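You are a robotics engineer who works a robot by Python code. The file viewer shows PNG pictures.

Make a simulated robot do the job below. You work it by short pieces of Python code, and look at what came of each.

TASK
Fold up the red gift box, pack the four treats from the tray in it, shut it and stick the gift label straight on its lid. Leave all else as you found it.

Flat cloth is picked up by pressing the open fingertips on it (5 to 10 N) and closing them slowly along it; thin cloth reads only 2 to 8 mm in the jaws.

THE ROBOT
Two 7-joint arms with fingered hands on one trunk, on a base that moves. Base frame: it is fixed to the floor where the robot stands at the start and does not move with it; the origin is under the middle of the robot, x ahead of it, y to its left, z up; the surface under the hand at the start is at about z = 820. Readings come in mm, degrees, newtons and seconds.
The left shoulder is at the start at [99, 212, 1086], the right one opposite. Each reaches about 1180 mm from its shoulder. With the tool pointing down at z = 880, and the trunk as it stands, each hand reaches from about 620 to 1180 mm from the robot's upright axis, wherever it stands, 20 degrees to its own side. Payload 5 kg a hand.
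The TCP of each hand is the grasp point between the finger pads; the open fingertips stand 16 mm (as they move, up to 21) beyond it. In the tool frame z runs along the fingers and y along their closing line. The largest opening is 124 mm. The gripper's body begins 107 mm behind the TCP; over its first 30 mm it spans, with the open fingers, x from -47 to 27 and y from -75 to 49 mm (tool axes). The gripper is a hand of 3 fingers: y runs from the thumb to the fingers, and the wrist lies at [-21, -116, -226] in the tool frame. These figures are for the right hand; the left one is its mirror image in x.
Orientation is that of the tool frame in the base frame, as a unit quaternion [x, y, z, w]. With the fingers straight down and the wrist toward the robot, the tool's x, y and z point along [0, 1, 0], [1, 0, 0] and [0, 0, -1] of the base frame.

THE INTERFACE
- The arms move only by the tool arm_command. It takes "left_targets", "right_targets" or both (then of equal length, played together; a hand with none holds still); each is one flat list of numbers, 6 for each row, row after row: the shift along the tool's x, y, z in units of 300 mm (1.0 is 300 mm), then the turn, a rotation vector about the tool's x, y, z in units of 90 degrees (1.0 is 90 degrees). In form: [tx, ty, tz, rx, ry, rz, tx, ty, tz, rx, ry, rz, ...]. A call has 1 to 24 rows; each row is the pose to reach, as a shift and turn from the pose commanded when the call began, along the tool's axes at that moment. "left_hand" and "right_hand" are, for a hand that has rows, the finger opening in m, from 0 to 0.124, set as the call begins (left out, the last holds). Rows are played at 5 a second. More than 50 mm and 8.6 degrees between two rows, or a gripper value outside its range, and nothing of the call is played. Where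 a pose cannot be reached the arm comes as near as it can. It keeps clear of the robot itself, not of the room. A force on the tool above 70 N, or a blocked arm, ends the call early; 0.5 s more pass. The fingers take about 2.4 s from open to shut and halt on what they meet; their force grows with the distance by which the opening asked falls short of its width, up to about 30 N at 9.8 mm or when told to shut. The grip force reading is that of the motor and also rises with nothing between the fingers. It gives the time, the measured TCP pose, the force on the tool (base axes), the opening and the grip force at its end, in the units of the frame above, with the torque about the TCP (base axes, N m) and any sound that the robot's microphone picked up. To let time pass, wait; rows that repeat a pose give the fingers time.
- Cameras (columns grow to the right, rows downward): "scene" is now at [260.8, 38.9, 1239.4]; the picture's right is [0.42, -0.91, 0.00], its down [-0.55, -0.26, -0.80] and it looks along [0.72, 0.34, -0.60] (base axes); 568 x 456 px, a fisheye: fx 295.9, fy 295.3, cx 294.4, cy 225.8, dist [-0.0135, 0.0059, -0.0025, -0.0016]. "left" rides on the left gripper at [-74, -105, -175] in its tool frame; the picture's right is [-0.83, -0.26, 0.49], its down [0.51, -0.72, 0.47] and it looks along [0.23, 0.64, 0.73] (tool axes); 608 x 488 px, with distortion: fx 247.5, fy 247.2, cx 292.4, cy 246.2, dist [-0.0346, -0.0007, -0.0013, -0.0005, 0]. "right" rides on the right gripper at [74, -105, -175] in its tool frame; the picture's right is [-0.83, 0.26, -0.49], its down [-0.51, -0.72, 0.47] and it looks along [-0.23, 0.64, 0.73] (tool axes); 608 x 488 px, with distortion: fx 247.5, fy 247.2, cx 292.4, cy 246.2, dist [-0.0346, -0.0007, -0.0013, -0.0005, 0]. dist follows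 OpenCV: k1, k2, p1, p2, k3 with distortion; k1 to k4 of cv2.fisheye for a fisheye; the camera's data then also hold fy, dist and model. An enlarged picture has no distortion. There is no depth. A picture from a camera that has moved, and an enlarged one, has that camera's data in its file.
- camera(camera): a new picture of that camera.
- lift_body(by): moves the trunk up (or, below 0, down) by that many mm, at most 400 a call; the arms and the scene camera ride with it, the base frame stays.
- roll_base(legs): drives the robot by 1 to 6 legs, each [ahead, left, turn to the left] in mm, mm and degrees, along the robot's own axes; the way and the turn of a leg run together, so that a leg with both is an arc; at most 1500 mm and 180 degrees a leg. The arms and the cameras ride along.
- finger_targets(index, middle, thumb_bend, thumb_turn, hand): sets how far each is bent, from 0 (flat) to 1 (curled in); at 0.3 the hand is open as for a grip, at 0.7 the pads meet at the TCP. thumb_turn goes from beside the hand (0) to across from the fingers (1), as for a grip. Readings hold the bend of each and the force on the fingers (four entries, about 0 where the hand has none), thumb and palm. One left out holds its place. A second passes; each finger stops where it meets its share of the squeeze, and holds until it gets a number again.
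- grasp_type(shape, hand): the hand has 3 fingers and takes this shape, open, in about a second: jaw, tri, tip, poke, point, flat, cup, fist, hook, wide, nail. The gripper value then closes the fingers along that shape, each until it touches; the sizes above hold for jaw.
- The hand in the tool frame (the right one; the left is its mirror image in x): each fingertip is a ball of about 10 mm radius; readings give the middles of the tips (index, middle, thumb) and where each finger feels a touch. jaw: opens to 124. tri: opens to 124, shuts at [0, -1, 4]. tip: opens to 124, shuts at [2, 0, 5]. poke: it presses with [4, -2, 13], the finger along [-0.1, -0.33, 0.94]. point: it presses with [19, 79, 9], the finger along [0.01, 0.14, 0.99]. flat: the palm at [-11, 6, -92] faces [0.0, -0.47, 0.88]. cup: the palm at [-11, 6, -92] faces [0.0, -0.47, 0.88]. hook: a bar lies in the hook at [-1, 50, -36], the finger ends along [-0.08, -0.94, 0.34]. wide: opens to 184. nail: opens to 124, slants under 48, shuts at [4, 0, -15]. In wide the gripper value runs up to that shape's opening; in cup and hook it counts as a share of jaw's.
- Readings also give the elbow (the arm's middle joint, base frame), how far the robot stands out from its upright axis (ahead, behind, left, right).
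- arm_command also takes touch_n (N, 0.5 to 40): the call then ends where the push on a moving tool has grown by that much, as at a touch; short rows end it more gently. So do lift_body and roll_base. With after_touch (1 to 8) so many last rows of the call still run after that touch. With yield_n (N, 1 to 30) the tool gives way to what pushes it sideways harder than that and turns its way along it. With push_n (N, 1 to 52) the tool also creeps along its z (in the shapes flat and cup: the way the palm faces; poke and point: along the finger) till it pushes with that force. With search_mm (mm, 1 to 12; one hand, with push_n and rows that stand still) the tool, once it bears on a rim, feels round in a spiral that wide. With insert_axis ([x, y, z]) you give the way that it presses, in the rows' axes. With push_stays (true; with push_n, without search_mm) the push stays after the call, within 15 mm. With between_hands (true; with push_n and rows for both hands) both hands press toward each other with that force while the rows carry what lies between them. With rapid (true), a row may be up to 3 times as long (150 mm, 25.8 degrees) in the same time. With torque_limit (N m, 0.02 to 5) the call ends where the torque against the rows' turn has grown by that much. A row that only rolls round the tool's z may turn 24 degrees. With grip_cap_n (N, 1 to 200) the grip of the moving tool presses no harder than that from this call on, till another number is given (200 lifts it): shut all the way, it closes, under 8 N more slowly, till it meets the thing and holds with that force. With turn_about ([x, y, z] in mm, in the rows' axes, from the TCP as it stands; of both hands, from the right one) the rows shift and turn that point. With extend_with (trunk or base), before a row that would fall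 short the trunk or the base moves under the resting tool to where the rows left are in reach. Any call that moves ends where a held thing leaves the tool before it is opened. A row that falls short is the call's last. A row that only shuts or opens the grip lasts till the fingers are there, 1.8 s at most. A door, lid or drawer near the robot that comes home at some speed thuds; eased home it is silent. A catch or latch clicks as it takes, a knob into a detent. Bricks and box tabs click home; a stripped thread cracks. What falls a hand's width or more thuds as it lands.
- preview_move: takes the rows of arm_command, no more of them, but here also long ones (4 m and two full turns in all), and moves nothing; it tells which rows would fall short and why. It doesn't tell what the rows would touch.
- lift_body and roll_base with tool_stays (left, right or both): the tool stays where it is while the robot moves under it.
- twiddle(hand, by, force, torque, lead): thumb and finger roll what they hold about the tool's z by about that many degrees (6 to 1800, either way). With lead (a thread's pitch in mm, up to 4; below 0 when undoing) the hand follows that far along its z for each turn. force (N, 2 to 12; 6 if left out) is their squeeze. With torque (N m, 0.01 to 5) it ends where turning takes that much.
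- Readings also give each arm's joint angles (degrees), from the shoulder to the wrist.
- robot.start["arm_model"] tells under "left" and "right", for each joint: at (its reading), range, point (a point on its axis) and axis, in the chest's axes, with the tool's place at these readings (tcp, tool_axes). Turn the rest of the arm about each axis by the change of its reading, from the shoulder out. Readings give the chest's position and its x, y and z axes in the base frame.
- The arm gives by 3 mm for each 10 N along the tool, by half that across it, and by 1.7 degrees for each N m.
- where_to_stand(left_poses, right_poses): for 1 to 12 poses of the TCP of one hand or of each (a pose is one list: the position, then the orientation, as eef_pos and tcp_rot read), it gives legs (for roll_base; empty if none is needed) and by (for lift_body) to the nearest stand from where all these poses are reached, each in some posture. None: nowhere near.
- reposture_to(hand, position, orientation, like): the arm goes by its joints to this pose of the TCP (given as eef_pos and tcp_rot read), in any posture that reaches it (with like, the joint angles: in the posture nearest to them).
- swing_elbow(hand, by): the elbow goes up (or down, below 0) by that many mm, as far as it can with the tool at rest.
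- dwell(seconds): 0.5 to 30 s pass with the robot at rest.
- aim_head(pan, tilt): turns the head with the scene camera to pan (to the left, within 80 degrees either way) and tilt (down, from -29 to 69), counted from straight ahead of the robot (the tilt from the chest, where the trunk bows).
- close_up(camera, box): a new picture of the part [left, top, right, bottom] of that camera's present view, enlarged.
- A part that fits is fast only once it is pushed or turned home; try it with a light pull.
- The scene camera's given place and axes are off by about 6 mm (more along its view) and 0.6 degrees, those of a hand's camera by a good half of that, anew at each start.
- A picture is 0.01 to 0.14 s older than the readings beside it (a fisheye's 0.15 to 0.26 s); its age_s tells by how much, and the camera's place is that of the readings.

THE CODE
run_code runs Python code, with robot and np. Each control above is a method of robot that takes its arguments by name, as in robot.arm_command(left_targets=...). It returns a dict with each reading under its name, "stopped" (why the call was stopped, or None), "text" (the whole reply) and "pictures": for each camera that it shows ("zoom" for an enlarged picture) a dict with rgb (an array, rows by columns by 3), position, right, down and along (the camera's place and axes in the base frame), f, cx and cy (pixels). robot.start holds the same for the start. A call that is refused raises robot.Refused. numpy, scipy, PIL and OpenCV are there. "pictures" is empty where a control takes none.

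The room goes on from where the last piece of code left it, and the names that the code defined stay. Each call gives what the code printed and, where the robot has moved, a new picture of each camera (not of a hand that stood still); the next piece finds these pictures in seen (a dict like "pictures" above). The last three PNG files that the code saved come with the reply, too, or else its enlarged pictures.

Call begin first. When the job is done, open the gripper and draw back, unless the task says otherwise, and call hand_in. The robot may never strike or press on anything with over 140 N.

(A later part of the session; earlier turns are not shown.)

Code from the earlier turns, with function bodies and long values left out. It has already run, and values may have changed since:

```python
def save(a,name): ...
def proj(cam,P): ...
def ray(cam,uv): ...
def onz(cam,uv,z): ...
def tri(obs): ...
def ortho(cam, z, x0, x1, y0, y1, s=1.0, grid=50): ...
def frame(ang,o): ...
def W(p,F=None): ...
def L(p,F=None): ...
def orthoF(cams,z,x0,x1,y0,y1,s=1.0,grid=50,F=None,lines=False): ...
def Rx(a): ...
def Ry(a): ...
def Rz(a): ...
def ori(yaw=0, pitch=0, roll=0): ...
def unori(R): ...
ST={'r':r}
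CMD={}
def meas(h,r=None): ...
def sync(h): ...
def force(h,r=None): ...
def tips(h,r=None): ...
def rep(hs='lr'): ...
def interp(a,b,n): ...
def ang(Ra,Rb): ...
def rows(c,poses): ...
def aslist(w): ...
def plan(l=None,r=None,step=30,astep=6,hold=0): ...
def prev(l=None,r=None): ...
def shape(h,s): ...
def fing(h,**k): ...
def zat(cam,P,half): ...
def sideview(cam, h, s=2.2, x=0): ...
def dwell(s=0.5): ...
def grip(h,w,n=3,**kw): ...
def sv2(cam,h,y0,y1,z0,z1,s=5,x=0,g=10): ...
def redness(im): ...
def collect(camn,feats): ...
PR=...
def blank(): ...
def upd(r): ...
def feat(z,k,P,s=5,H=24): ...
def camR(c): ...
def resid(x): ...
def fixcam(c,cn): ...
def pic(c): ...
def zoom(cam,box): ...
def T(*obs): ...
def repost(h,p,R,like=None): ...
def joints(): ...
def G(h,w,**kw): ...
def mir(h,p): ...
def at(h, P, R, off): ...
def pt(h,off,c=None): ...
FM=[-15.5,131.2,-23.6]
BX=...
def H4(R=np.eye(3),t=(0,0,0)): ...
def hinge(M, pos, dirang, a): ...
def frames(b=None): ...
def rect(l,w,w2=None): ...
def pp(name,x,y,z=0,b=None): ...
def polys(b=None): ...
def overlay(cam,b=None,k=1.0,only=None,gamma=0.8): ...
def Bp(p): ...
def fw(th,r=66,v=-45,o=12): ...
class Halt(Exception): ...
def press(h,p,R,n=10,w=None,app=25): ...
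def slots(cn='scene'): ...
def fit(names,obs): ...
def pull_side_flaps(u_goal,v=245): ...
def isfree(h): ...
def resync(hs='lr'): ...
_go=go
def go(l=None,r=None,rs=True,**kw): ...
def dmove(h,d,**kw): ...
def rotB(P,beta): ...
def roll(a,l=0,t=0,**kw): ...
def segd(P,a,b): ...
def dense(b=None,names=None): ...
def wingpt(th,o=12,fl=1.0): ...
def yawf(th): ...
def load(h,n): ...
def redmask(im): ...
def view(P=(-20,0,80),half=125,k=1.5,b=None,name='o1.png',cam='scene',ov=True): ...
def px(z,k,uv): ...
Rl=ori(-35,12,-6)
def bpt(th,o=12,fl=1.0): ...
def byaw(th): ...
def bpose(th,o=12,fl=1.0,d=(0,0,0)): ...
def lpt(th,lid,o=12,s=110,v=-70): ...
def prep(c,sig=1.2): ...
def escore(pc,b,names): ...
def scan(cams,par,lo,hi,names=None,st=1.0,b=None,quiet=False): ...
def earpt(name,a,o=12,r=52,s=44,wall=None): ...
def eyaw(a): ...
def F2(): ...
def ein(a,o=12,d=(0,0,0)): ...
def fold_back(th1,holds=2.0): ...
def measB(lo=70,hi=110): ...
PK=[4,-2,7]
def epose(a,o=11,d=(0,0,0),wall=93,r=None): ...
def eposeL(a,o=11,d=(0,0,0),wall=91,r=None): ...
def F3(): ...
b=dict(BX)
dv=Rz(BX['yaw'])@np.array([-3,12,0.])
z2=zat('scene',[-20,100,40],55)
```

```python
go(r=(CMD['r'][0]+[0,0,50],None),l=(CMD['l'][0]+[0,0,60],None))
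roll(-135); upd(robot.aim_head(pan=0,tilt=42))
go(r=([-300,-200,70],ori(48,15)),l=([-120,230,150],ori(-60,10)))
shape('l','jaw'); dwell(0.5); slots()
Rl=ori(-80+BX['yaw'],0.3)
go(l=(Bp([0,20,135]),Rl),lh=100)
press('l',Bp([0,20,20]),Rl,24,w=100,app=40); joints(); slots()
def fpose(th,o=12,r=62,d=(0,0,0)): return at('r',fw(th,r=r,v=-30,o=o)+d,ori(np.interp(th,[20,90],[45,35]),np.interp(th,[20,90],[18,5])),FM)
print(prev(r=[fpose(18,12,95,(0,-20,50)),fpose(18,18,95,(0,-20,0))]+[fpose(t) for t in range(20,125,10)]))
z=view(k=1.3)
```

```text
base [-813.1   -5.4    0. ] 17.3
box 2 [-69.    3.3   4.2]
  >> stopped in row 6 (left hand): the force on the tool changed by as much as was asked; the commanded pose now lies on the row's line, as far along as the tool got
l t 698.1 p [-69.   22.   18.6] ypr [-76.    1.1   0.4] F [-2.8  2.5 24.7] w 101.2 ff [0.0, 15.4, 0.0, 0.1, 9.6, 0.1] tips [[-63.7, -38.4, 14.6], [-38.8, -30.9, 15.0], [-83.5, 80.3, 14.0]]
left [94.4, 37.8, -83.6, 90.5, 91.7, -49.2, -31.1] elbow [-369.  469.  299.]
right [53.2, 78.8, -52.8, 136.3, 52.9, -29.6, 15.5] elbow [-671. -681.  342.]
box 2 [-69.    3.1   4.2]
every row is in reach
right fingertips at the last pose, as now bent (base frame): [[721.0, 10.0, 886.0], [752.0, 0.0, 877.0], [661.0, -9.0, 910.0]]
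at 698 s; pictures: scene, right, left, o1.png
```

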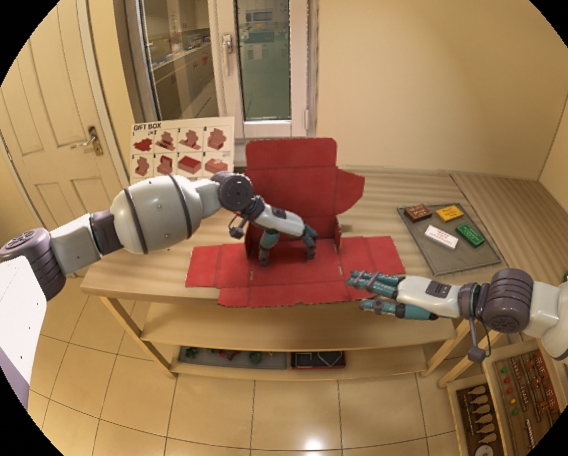

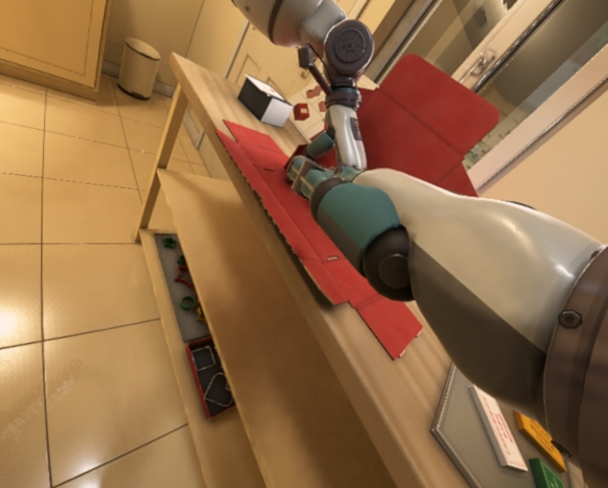

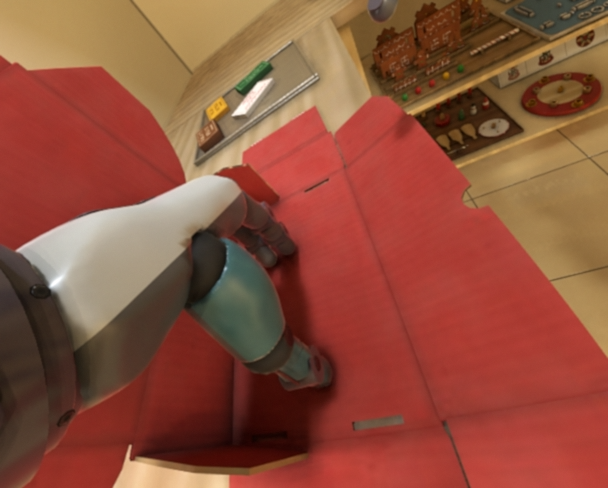

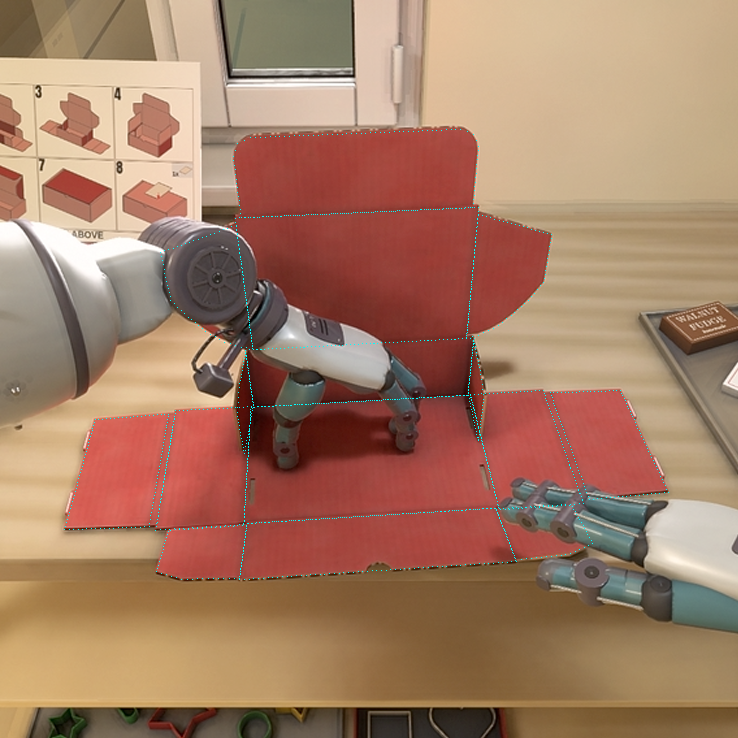

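```python
go(r=[fpose(18,12,105,(0,-20,50)),fpose(18,18,100,(0,-20,0))],step=20); go(r=fpose(22,14,66),step=6,hold=1); print(F2())
for seg in ((30,45,60),(75,90,105),(115,125)):
    go(r=[fpose(t,13) for t in seg],step=5,hold=2,rs=False); print(seg,F2())
dwell(4); print(F2())
c1=pic('left'); z=zat('scene',[-110,0,40],80); b=dict(BX); scan([z,c1],'F',105,140,b=b)
go(r=[fpose(t,13) for t in (115,100,90)],step=5,rs=False); go(r=fpose(90,45,70,(0,-30,10)),step=10); dwell(1)
c1=pic('left'); z=zat('scene',[-110,0,40],80); scan([z,c1],'F',70,115); slots(); save(overlay(z,k=1.4),'o1.png')
```

```text
([0.5, -0.1, -0.4], [0.0, 0.4, 0.1, 0.1, 0.0, 0.0], [-2.9, 4.2, 24.4], [0.0, 14.5, 0.1, 0.1, 9.7, 0.1])
(30, 45, 60) ([-3.4, 1.1, -3.0], [0.0, 4.6, 0.0, 0.0, 0.1, 0.0], [0.2, 0.4, 23.9], [0.0, 11.5, 0.1, 0.1, 11.9, 0.0])
(75, 90, 105) ([-3.4, 0.9, 0.5], [0.0, 3.3, 0.0, 0.0, 0.1, 0.1], [0.3, -0.2, 22.9], [1.2, 10.5, 0.0, 0.0, 11.3, 0.0])
(115, 125) ([-3.4, -0.8, -0.6], [0.0, 2.8, 0.0, 0.0, 0.0, 0.0], [-0.8, -0.4, 22.6], [0.5, 11.1, 0.0, 0.0, 10.8, 0.0])
([-0.8, 0.5, 2.5], [0.0, 2.3, 0.1, 0.0, 0.0, 0.0], [0.2, 0.2, 22.2], [0.1, 11.8, 0.0, 0.0, 10.5, 0.0])
F 123.8 score 0.158 median 0.122
F 92.0 score 0.195 median 0.116
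slots not seen 0
at 720 s; pictures: scene, right, left, o1.png
```

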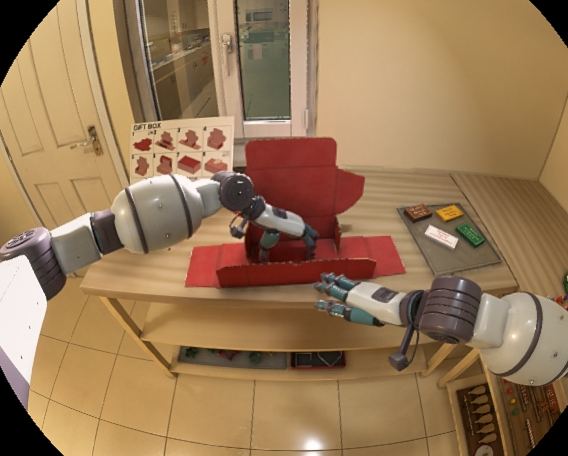

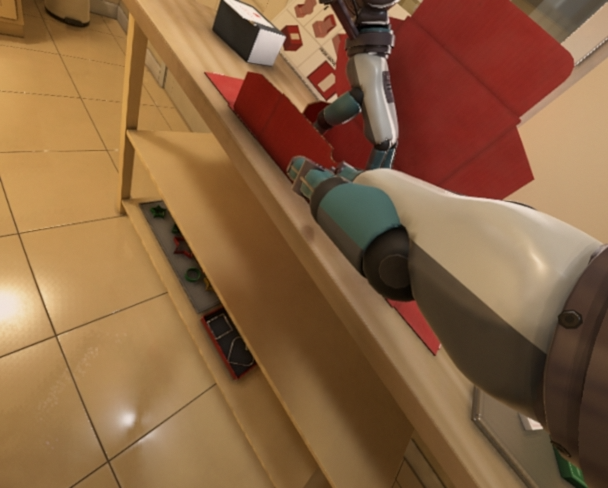

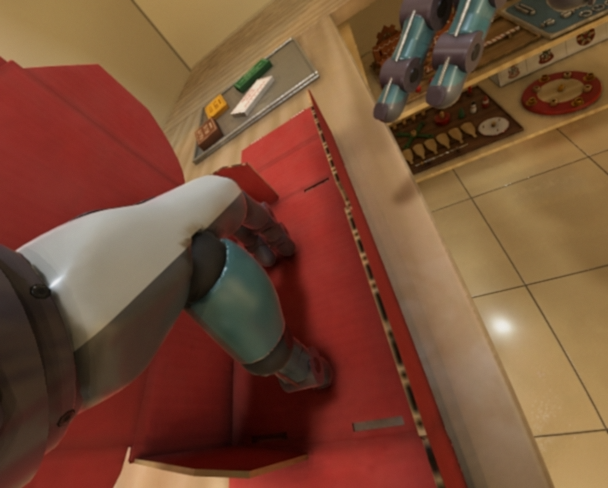

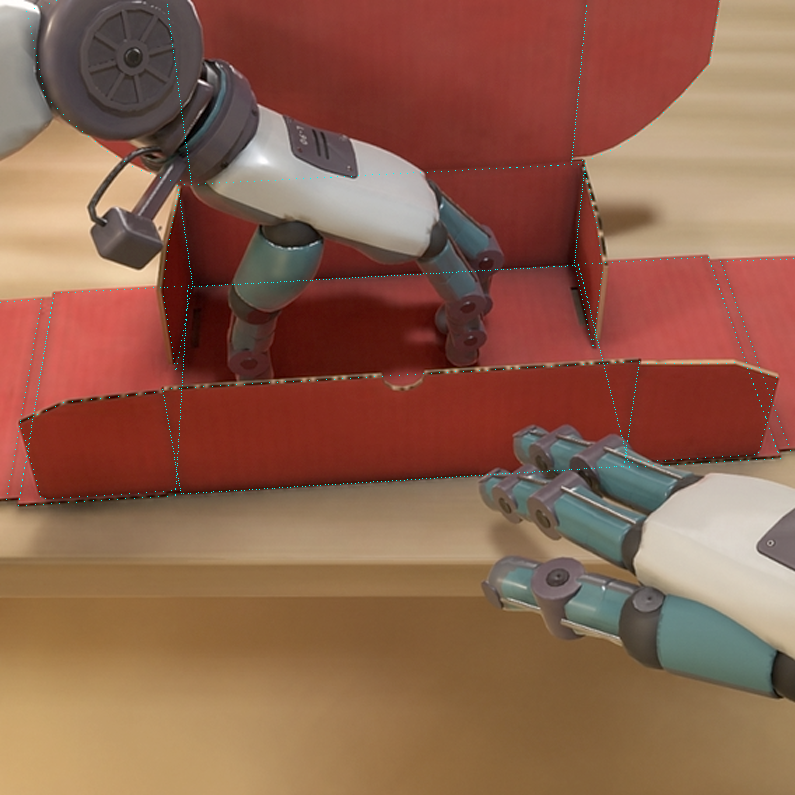

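```python
go(r=fpose(90,20),step=10); go(r=[fpose(t,13) for t in (100,115,130)],step=5,hold=2,rs=False); dwell(3)
go(r=[fpose(t,13) for t in (115,100,90)],step=5,rs=False); go(r=fpose(90,45,70,(0,-30,10)),step=10); dwell(0.5)
def measF(cams=('left',)):
    z=zat('scene',[BX['u']-50,0,40],80); scan([z]+[pic(c) for c in cams],'F',75,112,names=['F']); return z
z=measF()
def fepose(h,a,o=12,d=(0,0,0),wall=92):
    nm='FR' if h=='r' else 'FL'; g=1 if h=='r' else -1
    return at(h,earpt(nm,a,o,r=np.interp(a,[0,115],[52,60]),s=24,wall=wall)+np.array(d)*[1,g,1],ori(g*np.interp(a,[0,110],[45,75])+BX['yaw'],0),FM)
print([earpt('FR',a,s=24).round() for a in (0,45,90,115)])
go(r=[fepose('r',0,40,(0,-10,25),wall=96),fepose('r',0,24,wall=96)],step=15)
for seg in ((0,15,35),(50,65),(80,90),(100,108,115)):
    go(r=[fepose('r',a) for a in seg],step=5,hold=2,rs=False); print(seg,F2())
dwell(2); z=measF(); c1=pic('left'); b=dict(BX); scan([z,c1],'FR',90,135,b=b); save(overlay(z,b,k=1.4),'o1.png')
```

```text
F 99.5 score 0.209 median 0.135
[array([-144., -175.,   27.]), array([-104., -166.,   20.]), array([ -84., -131.,   16.]), array([ -85., -108.,   16.])]
(0, 15, 35) ([-6.5, -4.1, -1.1], [0.0, 7.5, 0.0, 0.0, 0.1, 0.1], [3.4, 2.0, 22.7], [0.6, 11.7, 0.0, 0.0, 9.6, 0.0])
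(50, 65) ([-8.2, -9.4, 1.9], [0.0, 11.2, 0.0, 0.0, 0.0, 0.0], [5.0, 4.5, 20.2], [2.0, 12.7, 0.0, 0.0, 6.0, 0.1])
(80, 90) ([-6.3, -10.6, 0.7], [0.1, 11.8, 0.1, 0.0, 0.0, 0.0], [4.7, 4.8, 19.9], [2.1, 12.8, 0.1, 0.0, 6.4, 0.1])
(100, 108, 115) ([-2.7, -15.1, 0.3], [0.1, 16.7, 0.0, 0.1, 0.1, 0.0], [1.7, 6.1, 22.1], [2.2, 12.9, 0.1, 0.0, 6.6, 0.0])
F 112.2 score 0.056 median 0.038
FR 89.0 score 0.104 median 0.075
at 748 s; pictures: scene, right, o1.png
```

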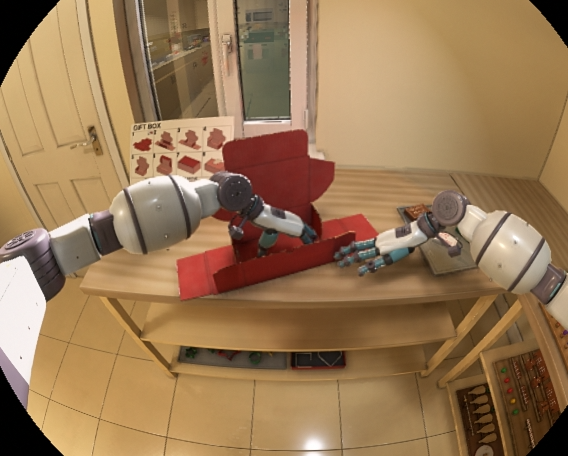

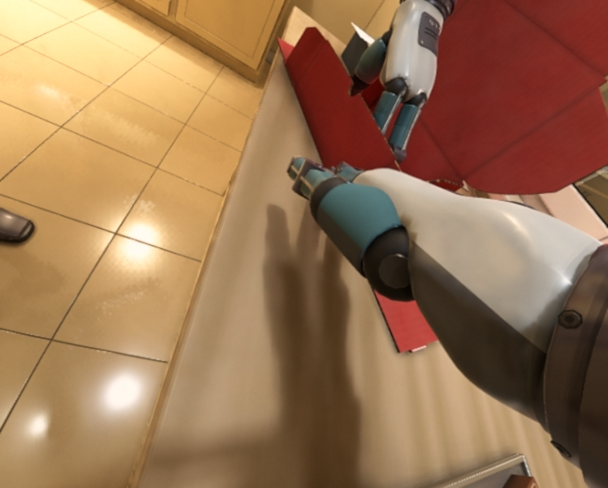

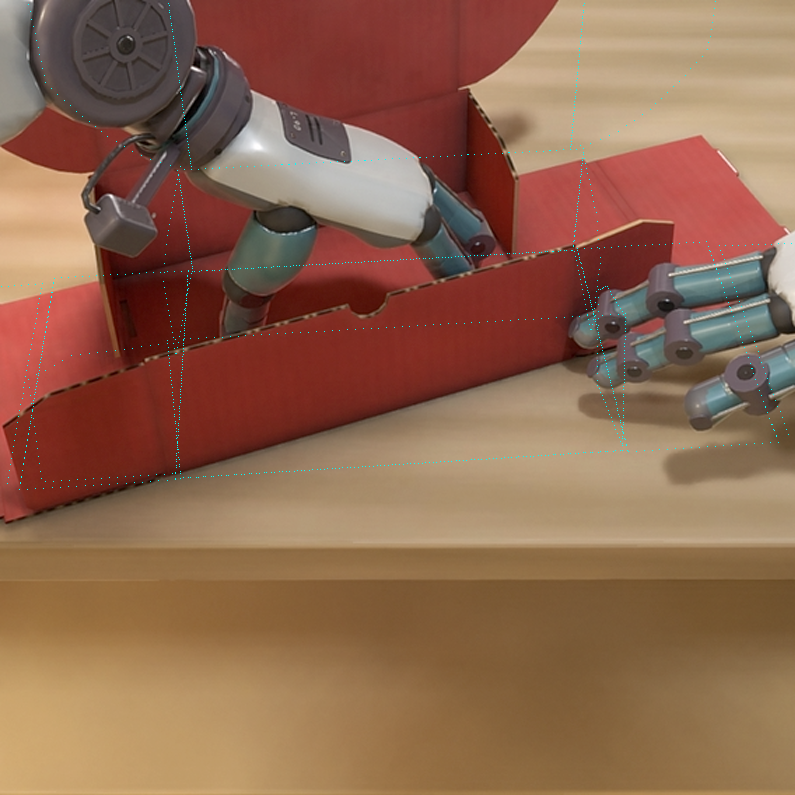

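```python
dmove('r',[-25,-35,0],step=5,tol=25); dmove('r',[-30,-30,60],step=15,tol=25); dwell(1); print(F2())
z=view(P=(-60,30,40),half=135,k=1.7,ov=False)
```

```text
([0.1, -0.6, 0.5], [0.0, 0.1, 0.1, 0.0, 0.0, 0.0], [1.4, 5.0, 23.6], [1.2, 13.0, 0.1, 0.1, 7.7, 0.1])
at 753 s; pictures: scene, right, o1.png
```

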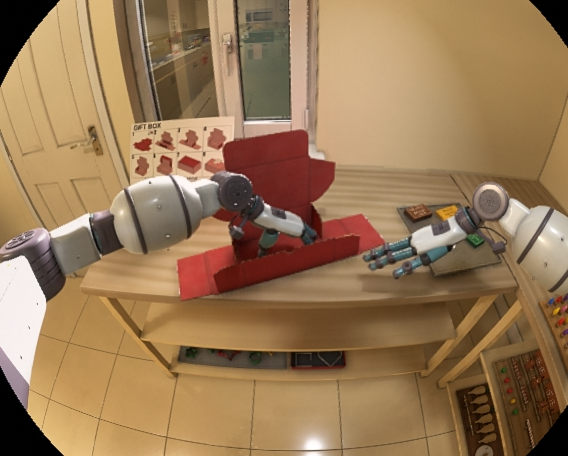

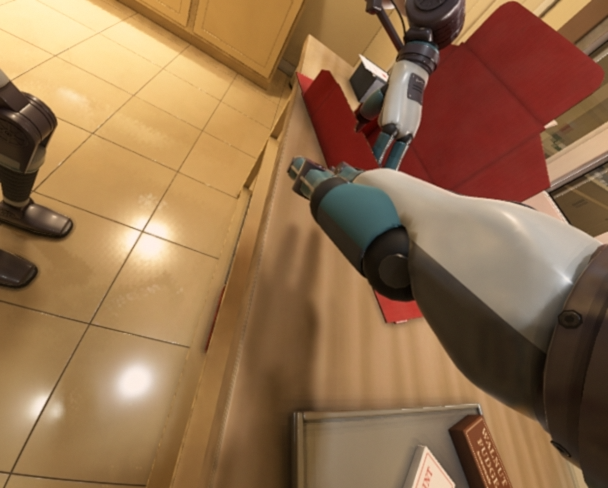

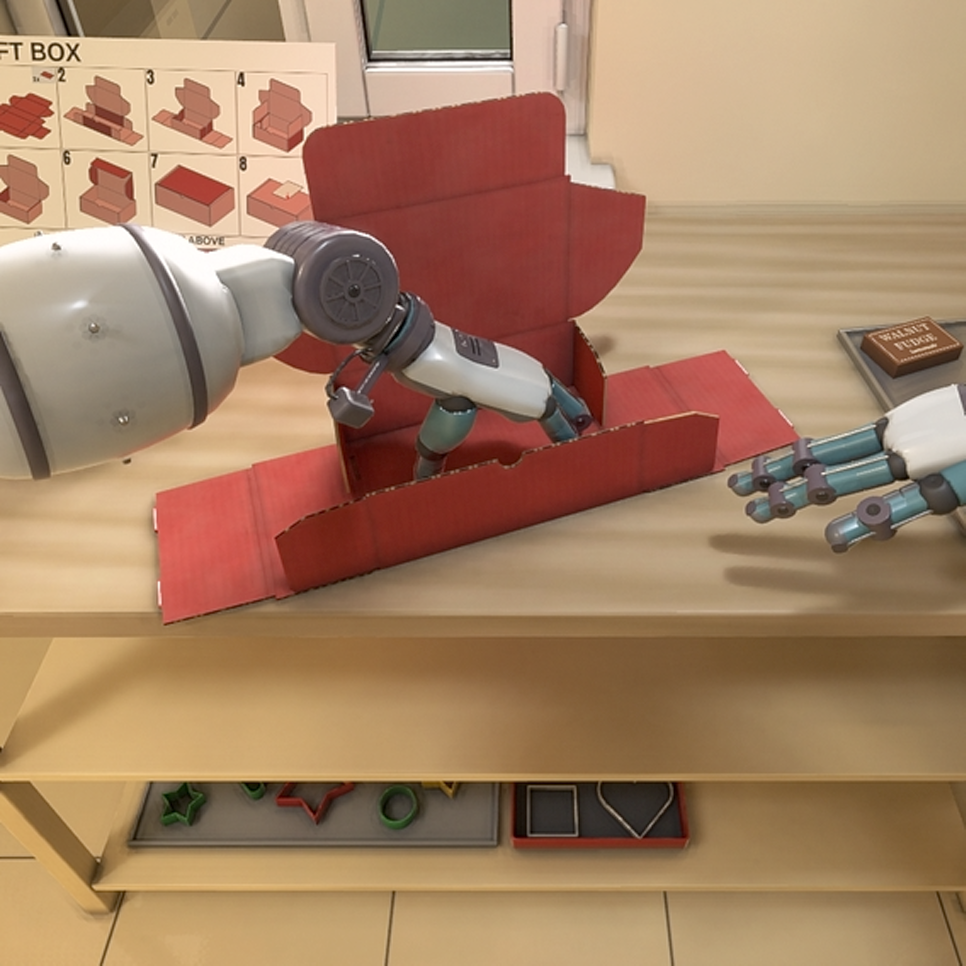

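```python
k=1.7
fit(['u','v','yaw'],[(*px(z,k,(165,622)),'IL',80,73.5),(*px(z,k,(158,493)),'IL',80,-73.5),(*px(z,k,(724,350)),'IR',80,73.5)])
c1=pic('left'); BX['F']=98
measB(); z2=zat('scene',Bp([-50,0,40]),80); scan([z2,c1],'F',80,115,names=['F']); scan([z2,c1],'FR',-20,40); scan([z2,c1],'FL',-20,40); scan([z2,c1],'BR',60,120); scan([z2,c1],'BL',60,120)
save(overlay(z2,k=1.5),'o1.png'); save(overlay(c1,k=1.5),'o2.png')
```

```text
{'u': np.float64(-36.5), 'v': np.float64(38.9), 'yaw': np.float64(20.1)} [0.6 0.6 0.4]
LID -1.0 score 0.081 median 0.052
B 90.0 score 0.079 median 0.062
F 96.2 score 0.185 median 0.129
FR -2.5 score 0.21 median 0.077
FL -2.8 score 0.099 median 0.027
BR 91.8 score 0.156 median 0.105
BL 83.0 score 0.125 median 0.065
at 753 s; pictures: o1.png, o2.png
```

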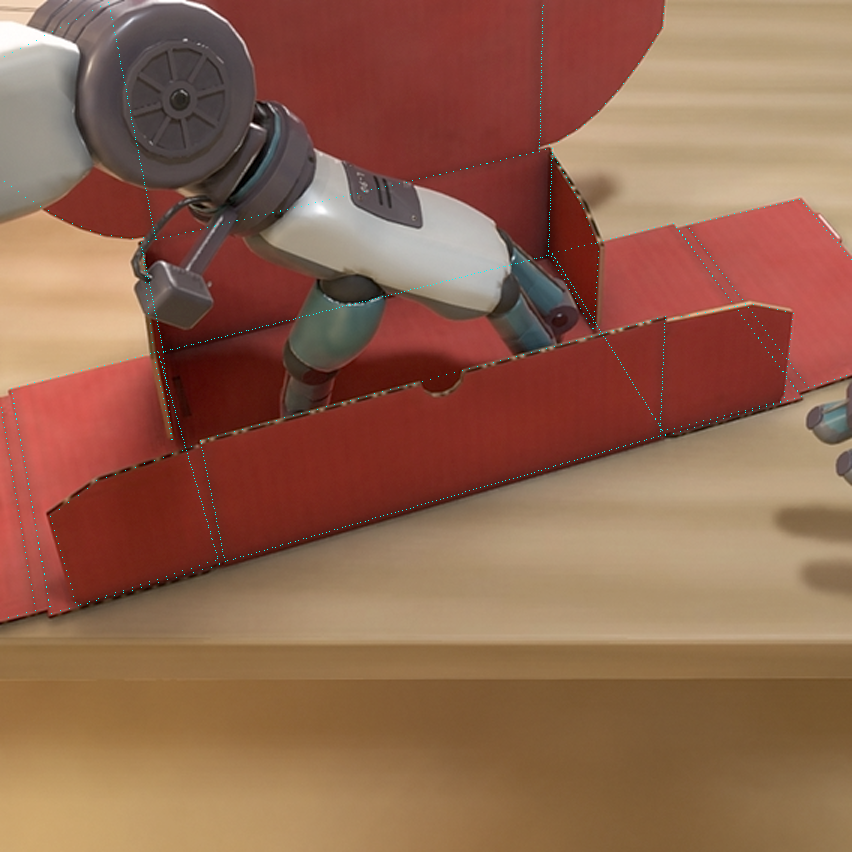

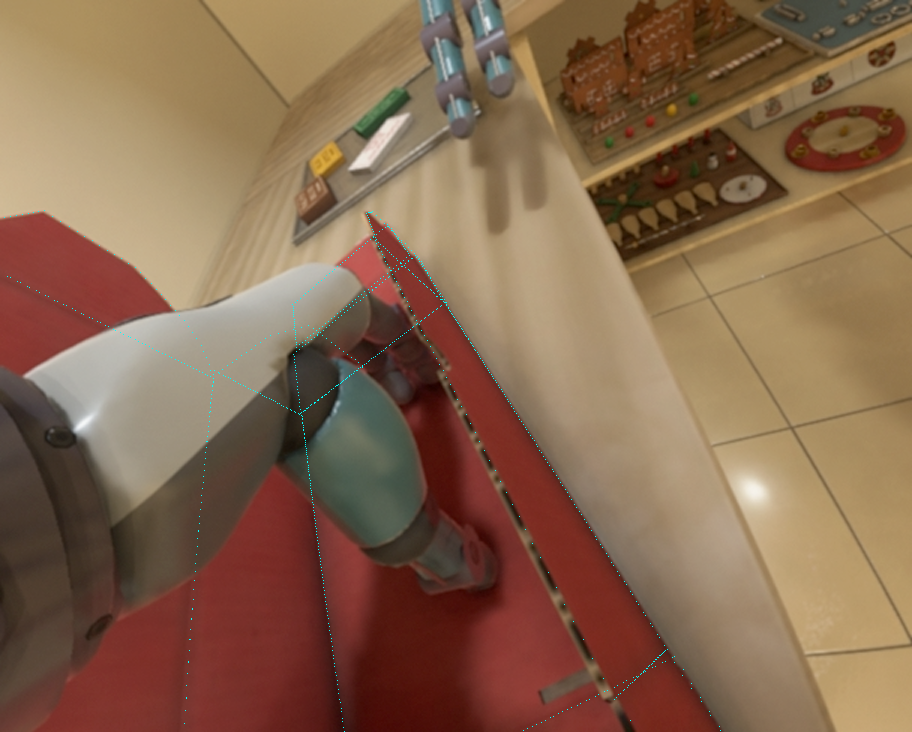

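```python
dmove('l',[0,0,20],step=5,tol=25); dmove('l',[0,0,110],step=15,tol=25)
go(l=([-150,300,150],ori(-30,0)),r=([-60,-260,150],ori(30,0)))
shape('l','poke'); shape('r','poke'); dwell(1)
def refit(cams=None,rng=6):
    z=zat('scene',Bp([0,0,40]),115); nm=['SL','IL','SR','IR','F','B','LID','WL','WR','TK']
    for it in range(2):
        for par,r_,st in (('u',rng,1),('v',rng,1),('yaw',rng/3,0.3)): scan([z],par,BX[par]-r_,BX[par]+r_,names=nm,st=st,quiet=True)
    print('box',[round(BX[k],1) for k in ('u','v','yaw')]); return z
z=refit()
PL=Bp([76+18,250,0]); PR=Bp([76+18,-255,0]); print(PL,PR)
go(l=([PL[0],PL[1]+4,50],ori(-15,0)),r=([PR[0],PR[1]-4,50],ori(40,0)))
go(l=([PL[0],PL[1]+4,22],None),r=([PR[0],PR[1]-4,22],None),step=10)
for h in 'rl': dmove(h,[0,0,-10],step=1.5,touch_n=2.5)
rep(); save(overlay(z,k=1.3),'o1.png')
```

```text
>> stopped in row 4 (left hand): the held thing left the tool; the commanded pose is now the measured one
Traceback (most recent call last):
  File "code70", line 2, in <module>
    dmove('l',[0,0,20],step=5,tol=25); dmove('l',[0,0,110],step=15,tol=25)
    ~~~~~^^^^^^^^^^^^^^^^^^^^^^^^^^^^
  File "code34", line 14, in dmove
    def dmove(h,d,**kw): return _go(**{h:(CMD[h][0]+np.array(d,float),None)},**kw)
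                                ~~~^^^^^^^^^^^^^^^^^^^^^^^^^^^^^^^^^^^^^^^^^^^^^^^
  File "code25", line 22, in go
    if 'touch_n' not in kw and 'torque_limit' not in kw: raise Halt(res['stopped'])
                                                         ^^^^^^^^^^^^^^^^^^^^^^^^^^
Halt: stopped in row 4 (left hand): the held thing left the tool; the commanded pose is now the measured one
at 754 s; pictures: scene, left
```

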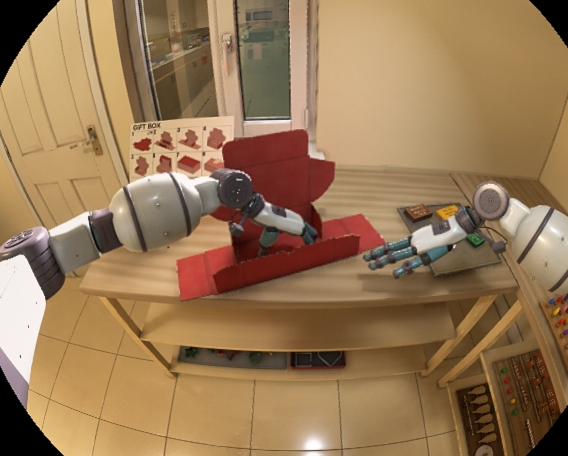

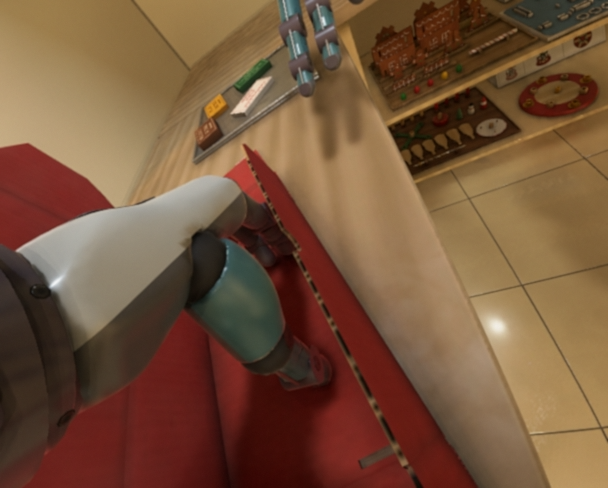

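```python
def lift(h,d,step=8):
    tgt=CMD[h][0]+np.array(d,float)
    if not isfree(h): tgt=meas(h)[0]+np.array(d,float)
    for i in range(3):
        try: return _go(**{h:(tgt,None)},step=step,tol=25)
        except Halt as e:
            if 'left the tool' not in str(e): raise
lift('l',[0,0,115],step=12)
go(l=([-150,300,150],ori(-30,0)),r=([-60,-260,150],ori(30,0)))
shape('l','poke'); shape('r','poke'); dwell(1)
def refit(cams=None,rng=6,nm=None):
    z=zat('scene',Bp([0,0,40]),115); nm=nm or ['SL','IL','SR','IR','F','B','LID','WL','WR','TK']
    for it in range(2):
        for par,r_,st in (('u',rng,1),('v',rng,1),('yaw',rng/3,0.3)): scan([z],par,BX[par]-r_,BX[par]+r_,names=nm,st=st,quiet=True)
    print('box',[round(BX[k],1) for k in ('u','v','yaw')]); return z
z=refit()
PL=Bp([76+18,250,0]); PR=Bp([76+18,-255,0]); print(PL,PR)
go(l=([PL[0],PL[1]+4,50],ori(-15,0)),r=([PR[0],PR[1]-4,50],ori(40,0)))
go(l=([PL[0],PL[1]+4,22],None),r=([PR[0],PR[1]-4,22],None),step=10)
for h in 'rl': dmove(h,[0,0,-10],step=1.5,touch_n=2.5)
rep(); save(overlay(z,k=1.3),'o1.png')
```

```text
box [-37.8, 39.4, 20.0]
[-35.08809177 306.49664631   0.        ] [ 137.84298156 -167.97131243    0.        ]
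  resync l [ 1.4  0.5 -3. ] 0.3
  >> stopped in row 7 (right hand): the force on the tool changed by as much as was asked; the commanded pose now lies on the row's line, as far along as the tool got
  >> stopped in row 7 (left hand): the force on the tool changed by as much as was asked; the commanded pose now lies on the row's line, as far along as the tool got
l t 772.3 p [-35.  309.3  15.5] ypr [-15.1  -0.   -0.2] F [-0.3  0.5  0.9] w 0.0 ff [0.4, 0.0, 0.1, 0.0, 0.1, 0.0] tips [[-35.3, 304.2, 11.2], [-36.2, 322.6, 71.5], [-39.9, 302.7, 65.9]]
r t 772.3 p [ 137.9 -173.2   15.1] ypr [39.9  0.1 -0.1] F [-1.2 -1.   0.2] w 0.0 ff [0.4, 0.0, 0.1, 0.0, 0.0, 0.0] tips [[135.8, -168.7, 11.0], [142.8, -185.5, 71.1], [129.9, -169.9, 64.6]]
at 772 s; pictures: scene, right, left, o1.png
```

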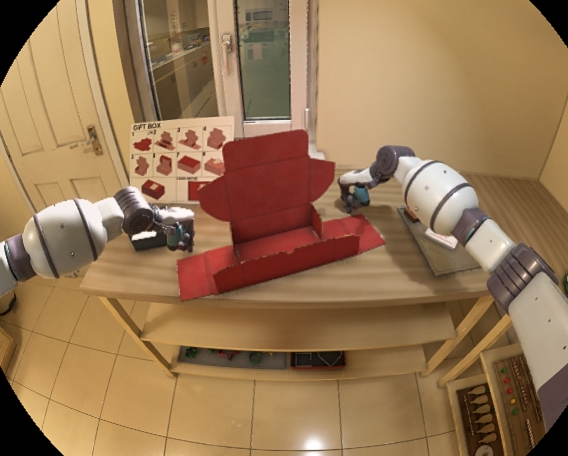

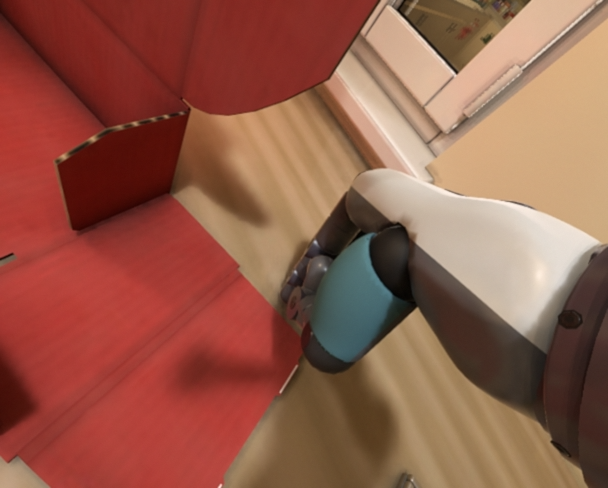

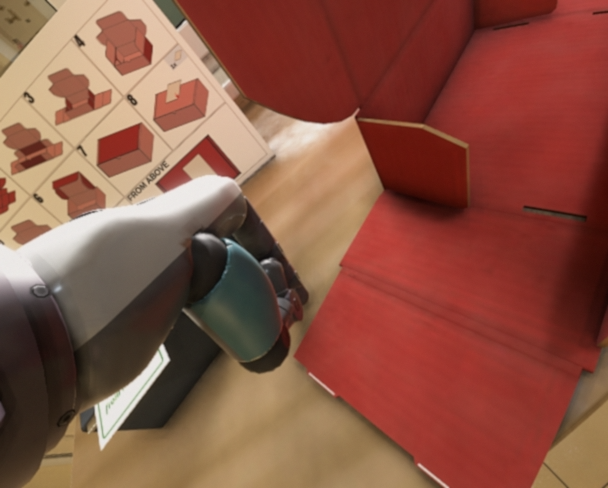

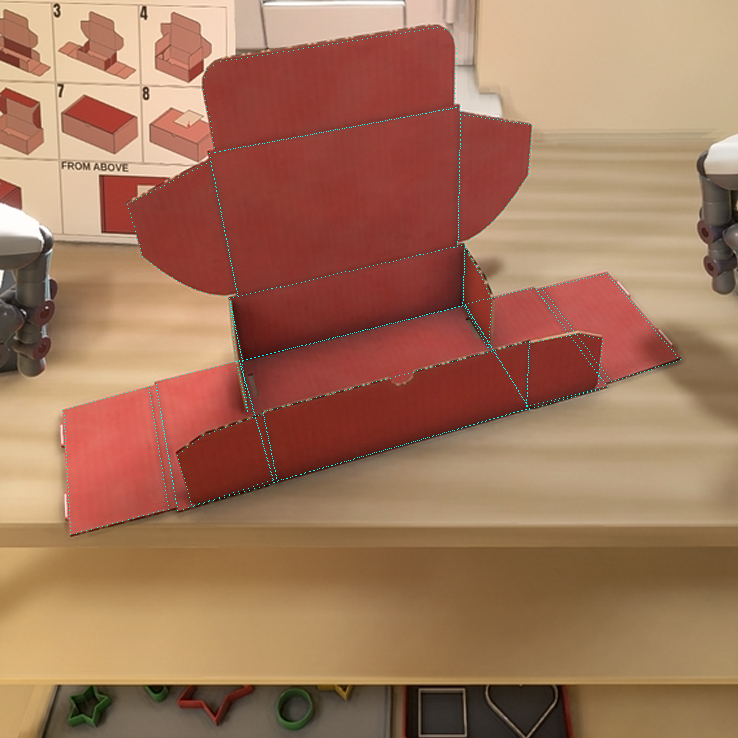

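```python
zl,zr=CMD['l'][0][2]-0.7,CMD['r'][0][2]-0.7
wl=[];wr=[]
for f in np.linspace(0,1,7)[1:]:
    a=np.radians(20*(1-f)); pl=np.array([-35-15*f,309-6*f,zl]); 
    wl.append((pl,ori(-15-5*f,0))); wr.append((np.array([pl[0]+514*np.sin(a),pl[1]-514*np.cos(a),zr]),ori(40-20*f,0)))
go(l=wl[:3],r=wr[:3],step=5,rs=False); print(F2()); go(l=wl[3:],r=wr[3:],step=5,rs=False); print(F2())
go(l=(CMD['l'][0]+[5,0,0],None),r=(CMD['r'][0]+[5,0,0],None),step=4,rs=False)
go(l=(CMD['l'][0]+[0,0,60],None),r=(CMD['r'][0]+[0,-20,60],None),step=12,rs=False); dwell(0.5)
BX.update(u=-130,v=45,yaw=0); z=view(P=(-100,40,40),half=125,k=1.6)
```

```text
([1.6, -1.0, 2.8], [3.3, 0.0, 0.1, 0.0, 0.0, 0.0], [2.2, -0.1, 2.8], [2.8, 0.0, 0.0, 0.0, 0.0, 0.0])
([-1.0, -0.4, 2.9], [2.1, 0.0, 0.0, 0.0, 0.1, 0.0], [1.2, 0.2, 2.3], [2.9, 0.0, 0.1, 0.0, 0.1, 0.0])
at 785 s; pictures: scene, right, left, o1.png
```

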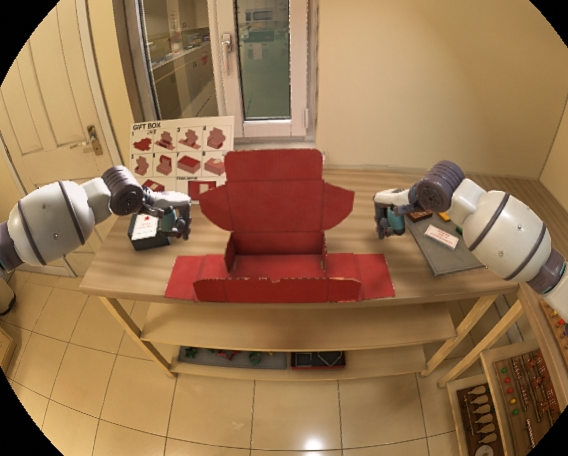

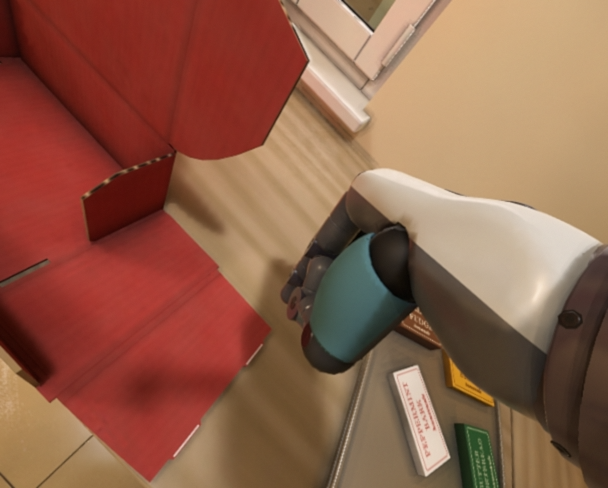

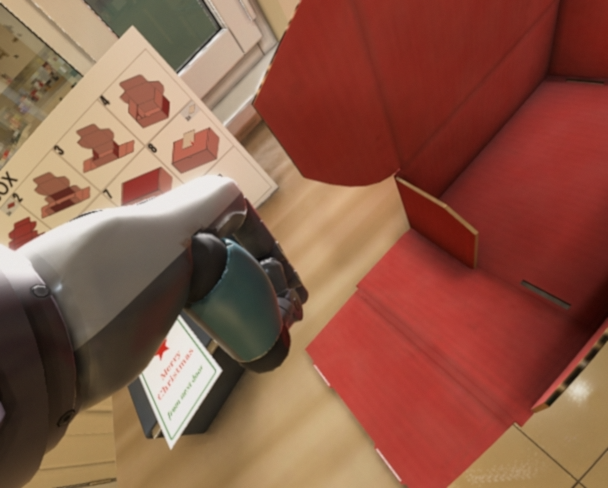

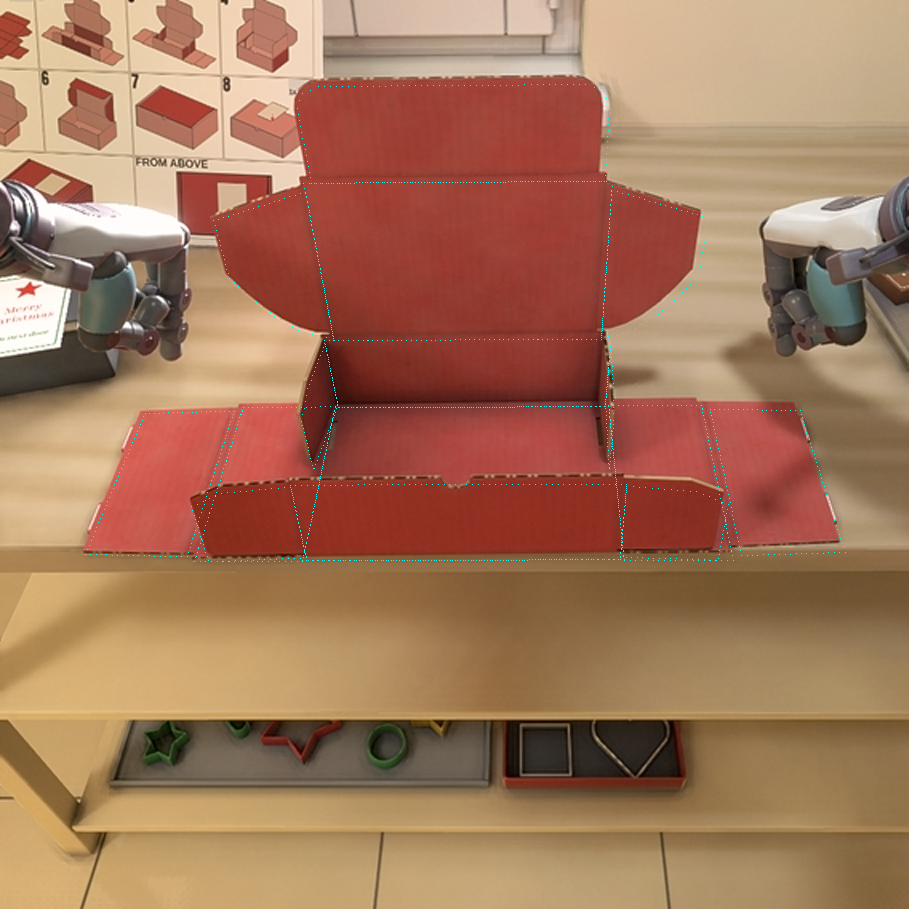

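```python
z=refit(rng=8)
E=Bp([12,294+15,0])
go(l=[([-90,320,110],ori(-50,0)),([E[0],E[1]+3,60],ori(-70,0))]); go(l=([E[0],E[1]+3,22],None),step=10)
dmove('l',[0,0,-10],step=1.5,touch_n=2.5); dmove('l',[0,-45,-0.7],step=4); print(F3())
dmove('l',[0,5,0],step=4); dmove('l',[0,0,50],step=12); BX['v']-=35; z=refit(rng=9)
def pull_side_flaps(u_goal,v=250):
    PL=Bp([76+16,v,0]); PR=Bp([76+16,-v,0])
    go(l=([PL[0],PL[1]+4,50],ori(-20,0)),r=([PR[0],PR[1]-4,50],ori(20,0)))
    go(l=([PL[0],PL[1]+4,22],None),r=([PR[0],PR[1]-4,22],None),step=10)
    for h in 'rl': dmove(h,[0,0,-10],step=1.5,touch_n=2.5)
    z={h:min(CMD[h][0][2],16)-0.7 for h in 'lr'}
    go(l=([min(u_goal+76,PL[0]),PL[1]+4,z['l']],None),r=([min(u_goal+76,PR[0]),PR[1]-4,z['r']],None),step=3,rs=False)
    go(l=(CMD['l'][0]+[5,0,0],None),r=(CMD['r'][0]+[5,0,0],None),step=4,rs=False)
    go(l=(CMD['l'][0]+[0,0,70],None),r=(CMD['r'][0]+[0,0,70],None),step=15,rs=False); dwell(0.5)
    BX.update(u=u_goal,yaw=0)
pull_side_flaps(-144); z=refit(rng=8); save(overlay(z,k=1.5),'o1.png')
```

```text
box [-123.8, 48.0, 0.6]
  >> stopped in row 7 (left hand): the force on the tool changed by as much as was asked; the commanded pose now lies on the row's line, as far along as the tool got
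([2.9, 0.0, 0.0, 0.2, 0.1, 0.0], [-0.2, 2.1, 2.8], [0.5, 0.4, 0.4])
box [-121.2, 13.8, 1.2]
  >> stopped in row 7 (right hand): the force on the tool changed by as much as was asked; the commanded pose now lies on the row's line, as far along as the tool got
  >> stopped in row 7 (left hand): the force on the tool changed by as much as was asked; the commanded pose now lies on the row's line, as far along as the tool got
box [-143.2, 14.0, 0.4]
at 810 s; pictures: scene, right, left, o1.png
```

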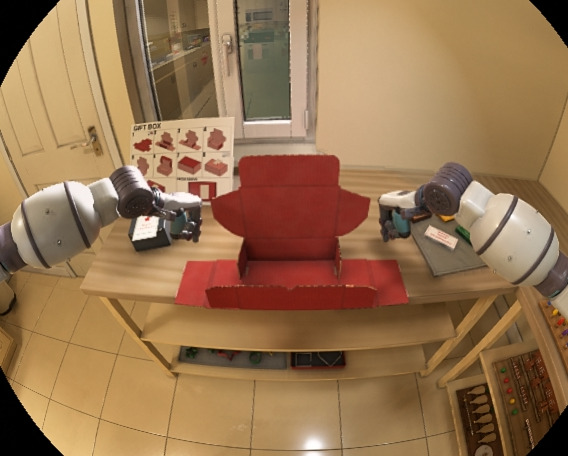

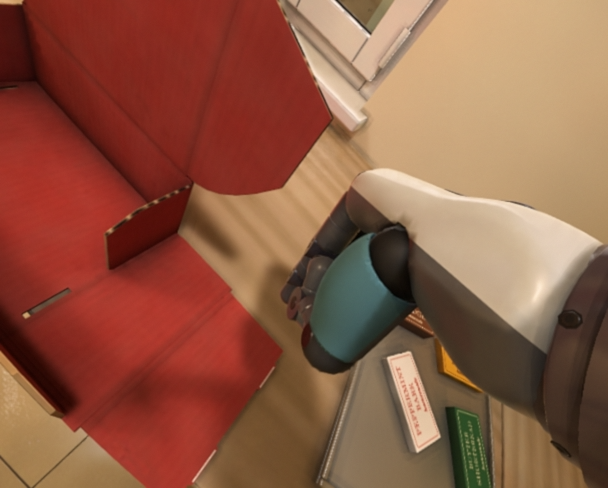

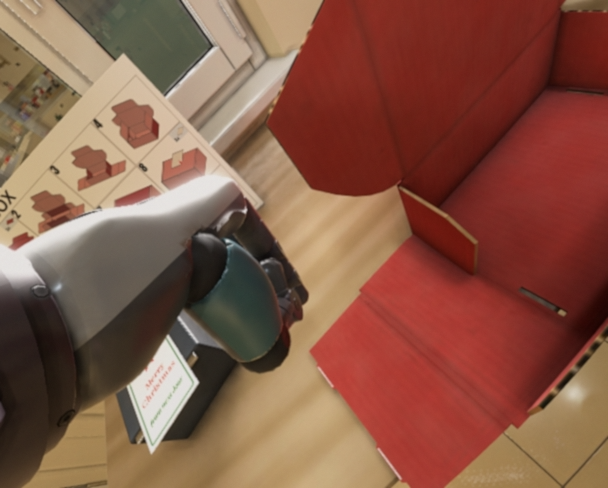

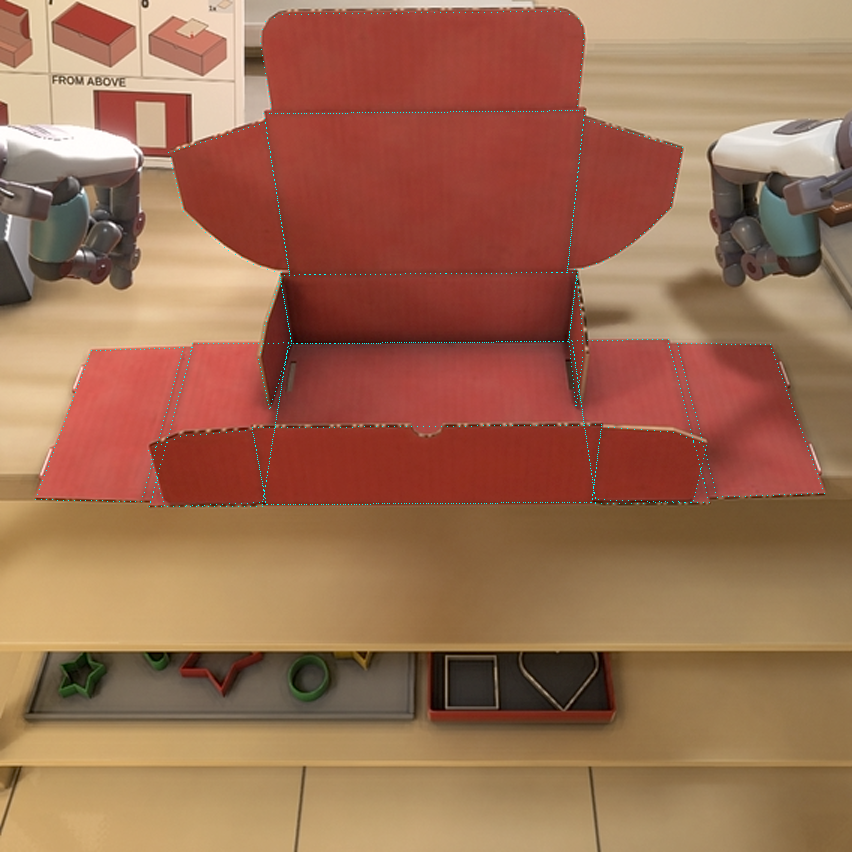

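```python
go(l=([-130,260,150],ori(-40,0)),r=([-130,-240,150],ori(40,0)))
roll(-60); shape('l','jaw'); dwell(0.5); z=refit(rng=4)
def holdin(h,u=5,v=20,yaw=80,n=24):
    g=1 if h=='l' else -1; R=ori(-g*yaw+BX['yaw'],0.3)
    G(h,[(Bp([u-25,g*(v+120),150]),R),(Bp([u,g*v,135]),R)],**{h+'h':100})
    press(h,Bp([u,g*v,20]),R,n,w=100,app=40)
holdin('l')
z=measF()
Rn=ori(75,15)
def npose(th,o=11,d=(0,0,0)): return at('r',pp('F',70,88,o,dict(BX,F=th))+d,Rn,PK)
print(npose(96)[0], tips('l'))
go(r=[npose(96,20,(0,-40,70)),npose(96,20,(0,0,35))]); go(r=npose(96,18),step=8)
def nudge(th):
    go(r=npose(th),step=3,hold=2,rs=False,touch_n=5); print(F2()); dwell(1); go(r=npose(96,18),step=5,rs=False); dwell(0.5); return measF()
z=nudge(83)
save(overlay(z,k=1.3),'o1.png')
```

```text
base [-871.2   -5.6    0. ] 17.3
box [-143.0, 14.2, 0.1]
  >> stopped in row 7 (left hand): the force on the tool changed by as much as was asked; the commanded pose now lies on the row's line, as far along as the tool got
l t 825.4 p [-137.6   32.6   18. ] ypr [-79.8   0.7   0.5] F [ 0.7  1.8 21.4] w 97.7 ff [0.0, 14.6, 0.0, 0.0, 7.5, 0.0] tips [[-135.0, -27.7, 13.7], [-111.5, -22.1, 15.1], [-148.1, 92.8, 15.2]]
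F 96.8 score 0.204 median 0.136
[-200.19479233  -74.77600636   76.84583845] [[-134.96204231  -27.69352737   13.67726108]
 [-111.48738795  -22.13468169   15.08432808]
 [-148.11821663   92.80899896   15.23489564]]
([0.9, -0.9, 1.3], [0.5, 0.1, 0.1, 0.0, 0.1, 0.0], [0.0, 0.8, 21.7], [0.0, 11.1, 0.0, 0.0, 9.8, 0.1])
F 89.0 score 0.233 median 0.142
at 835 s; pictures: scene, right, left, o1.png
```

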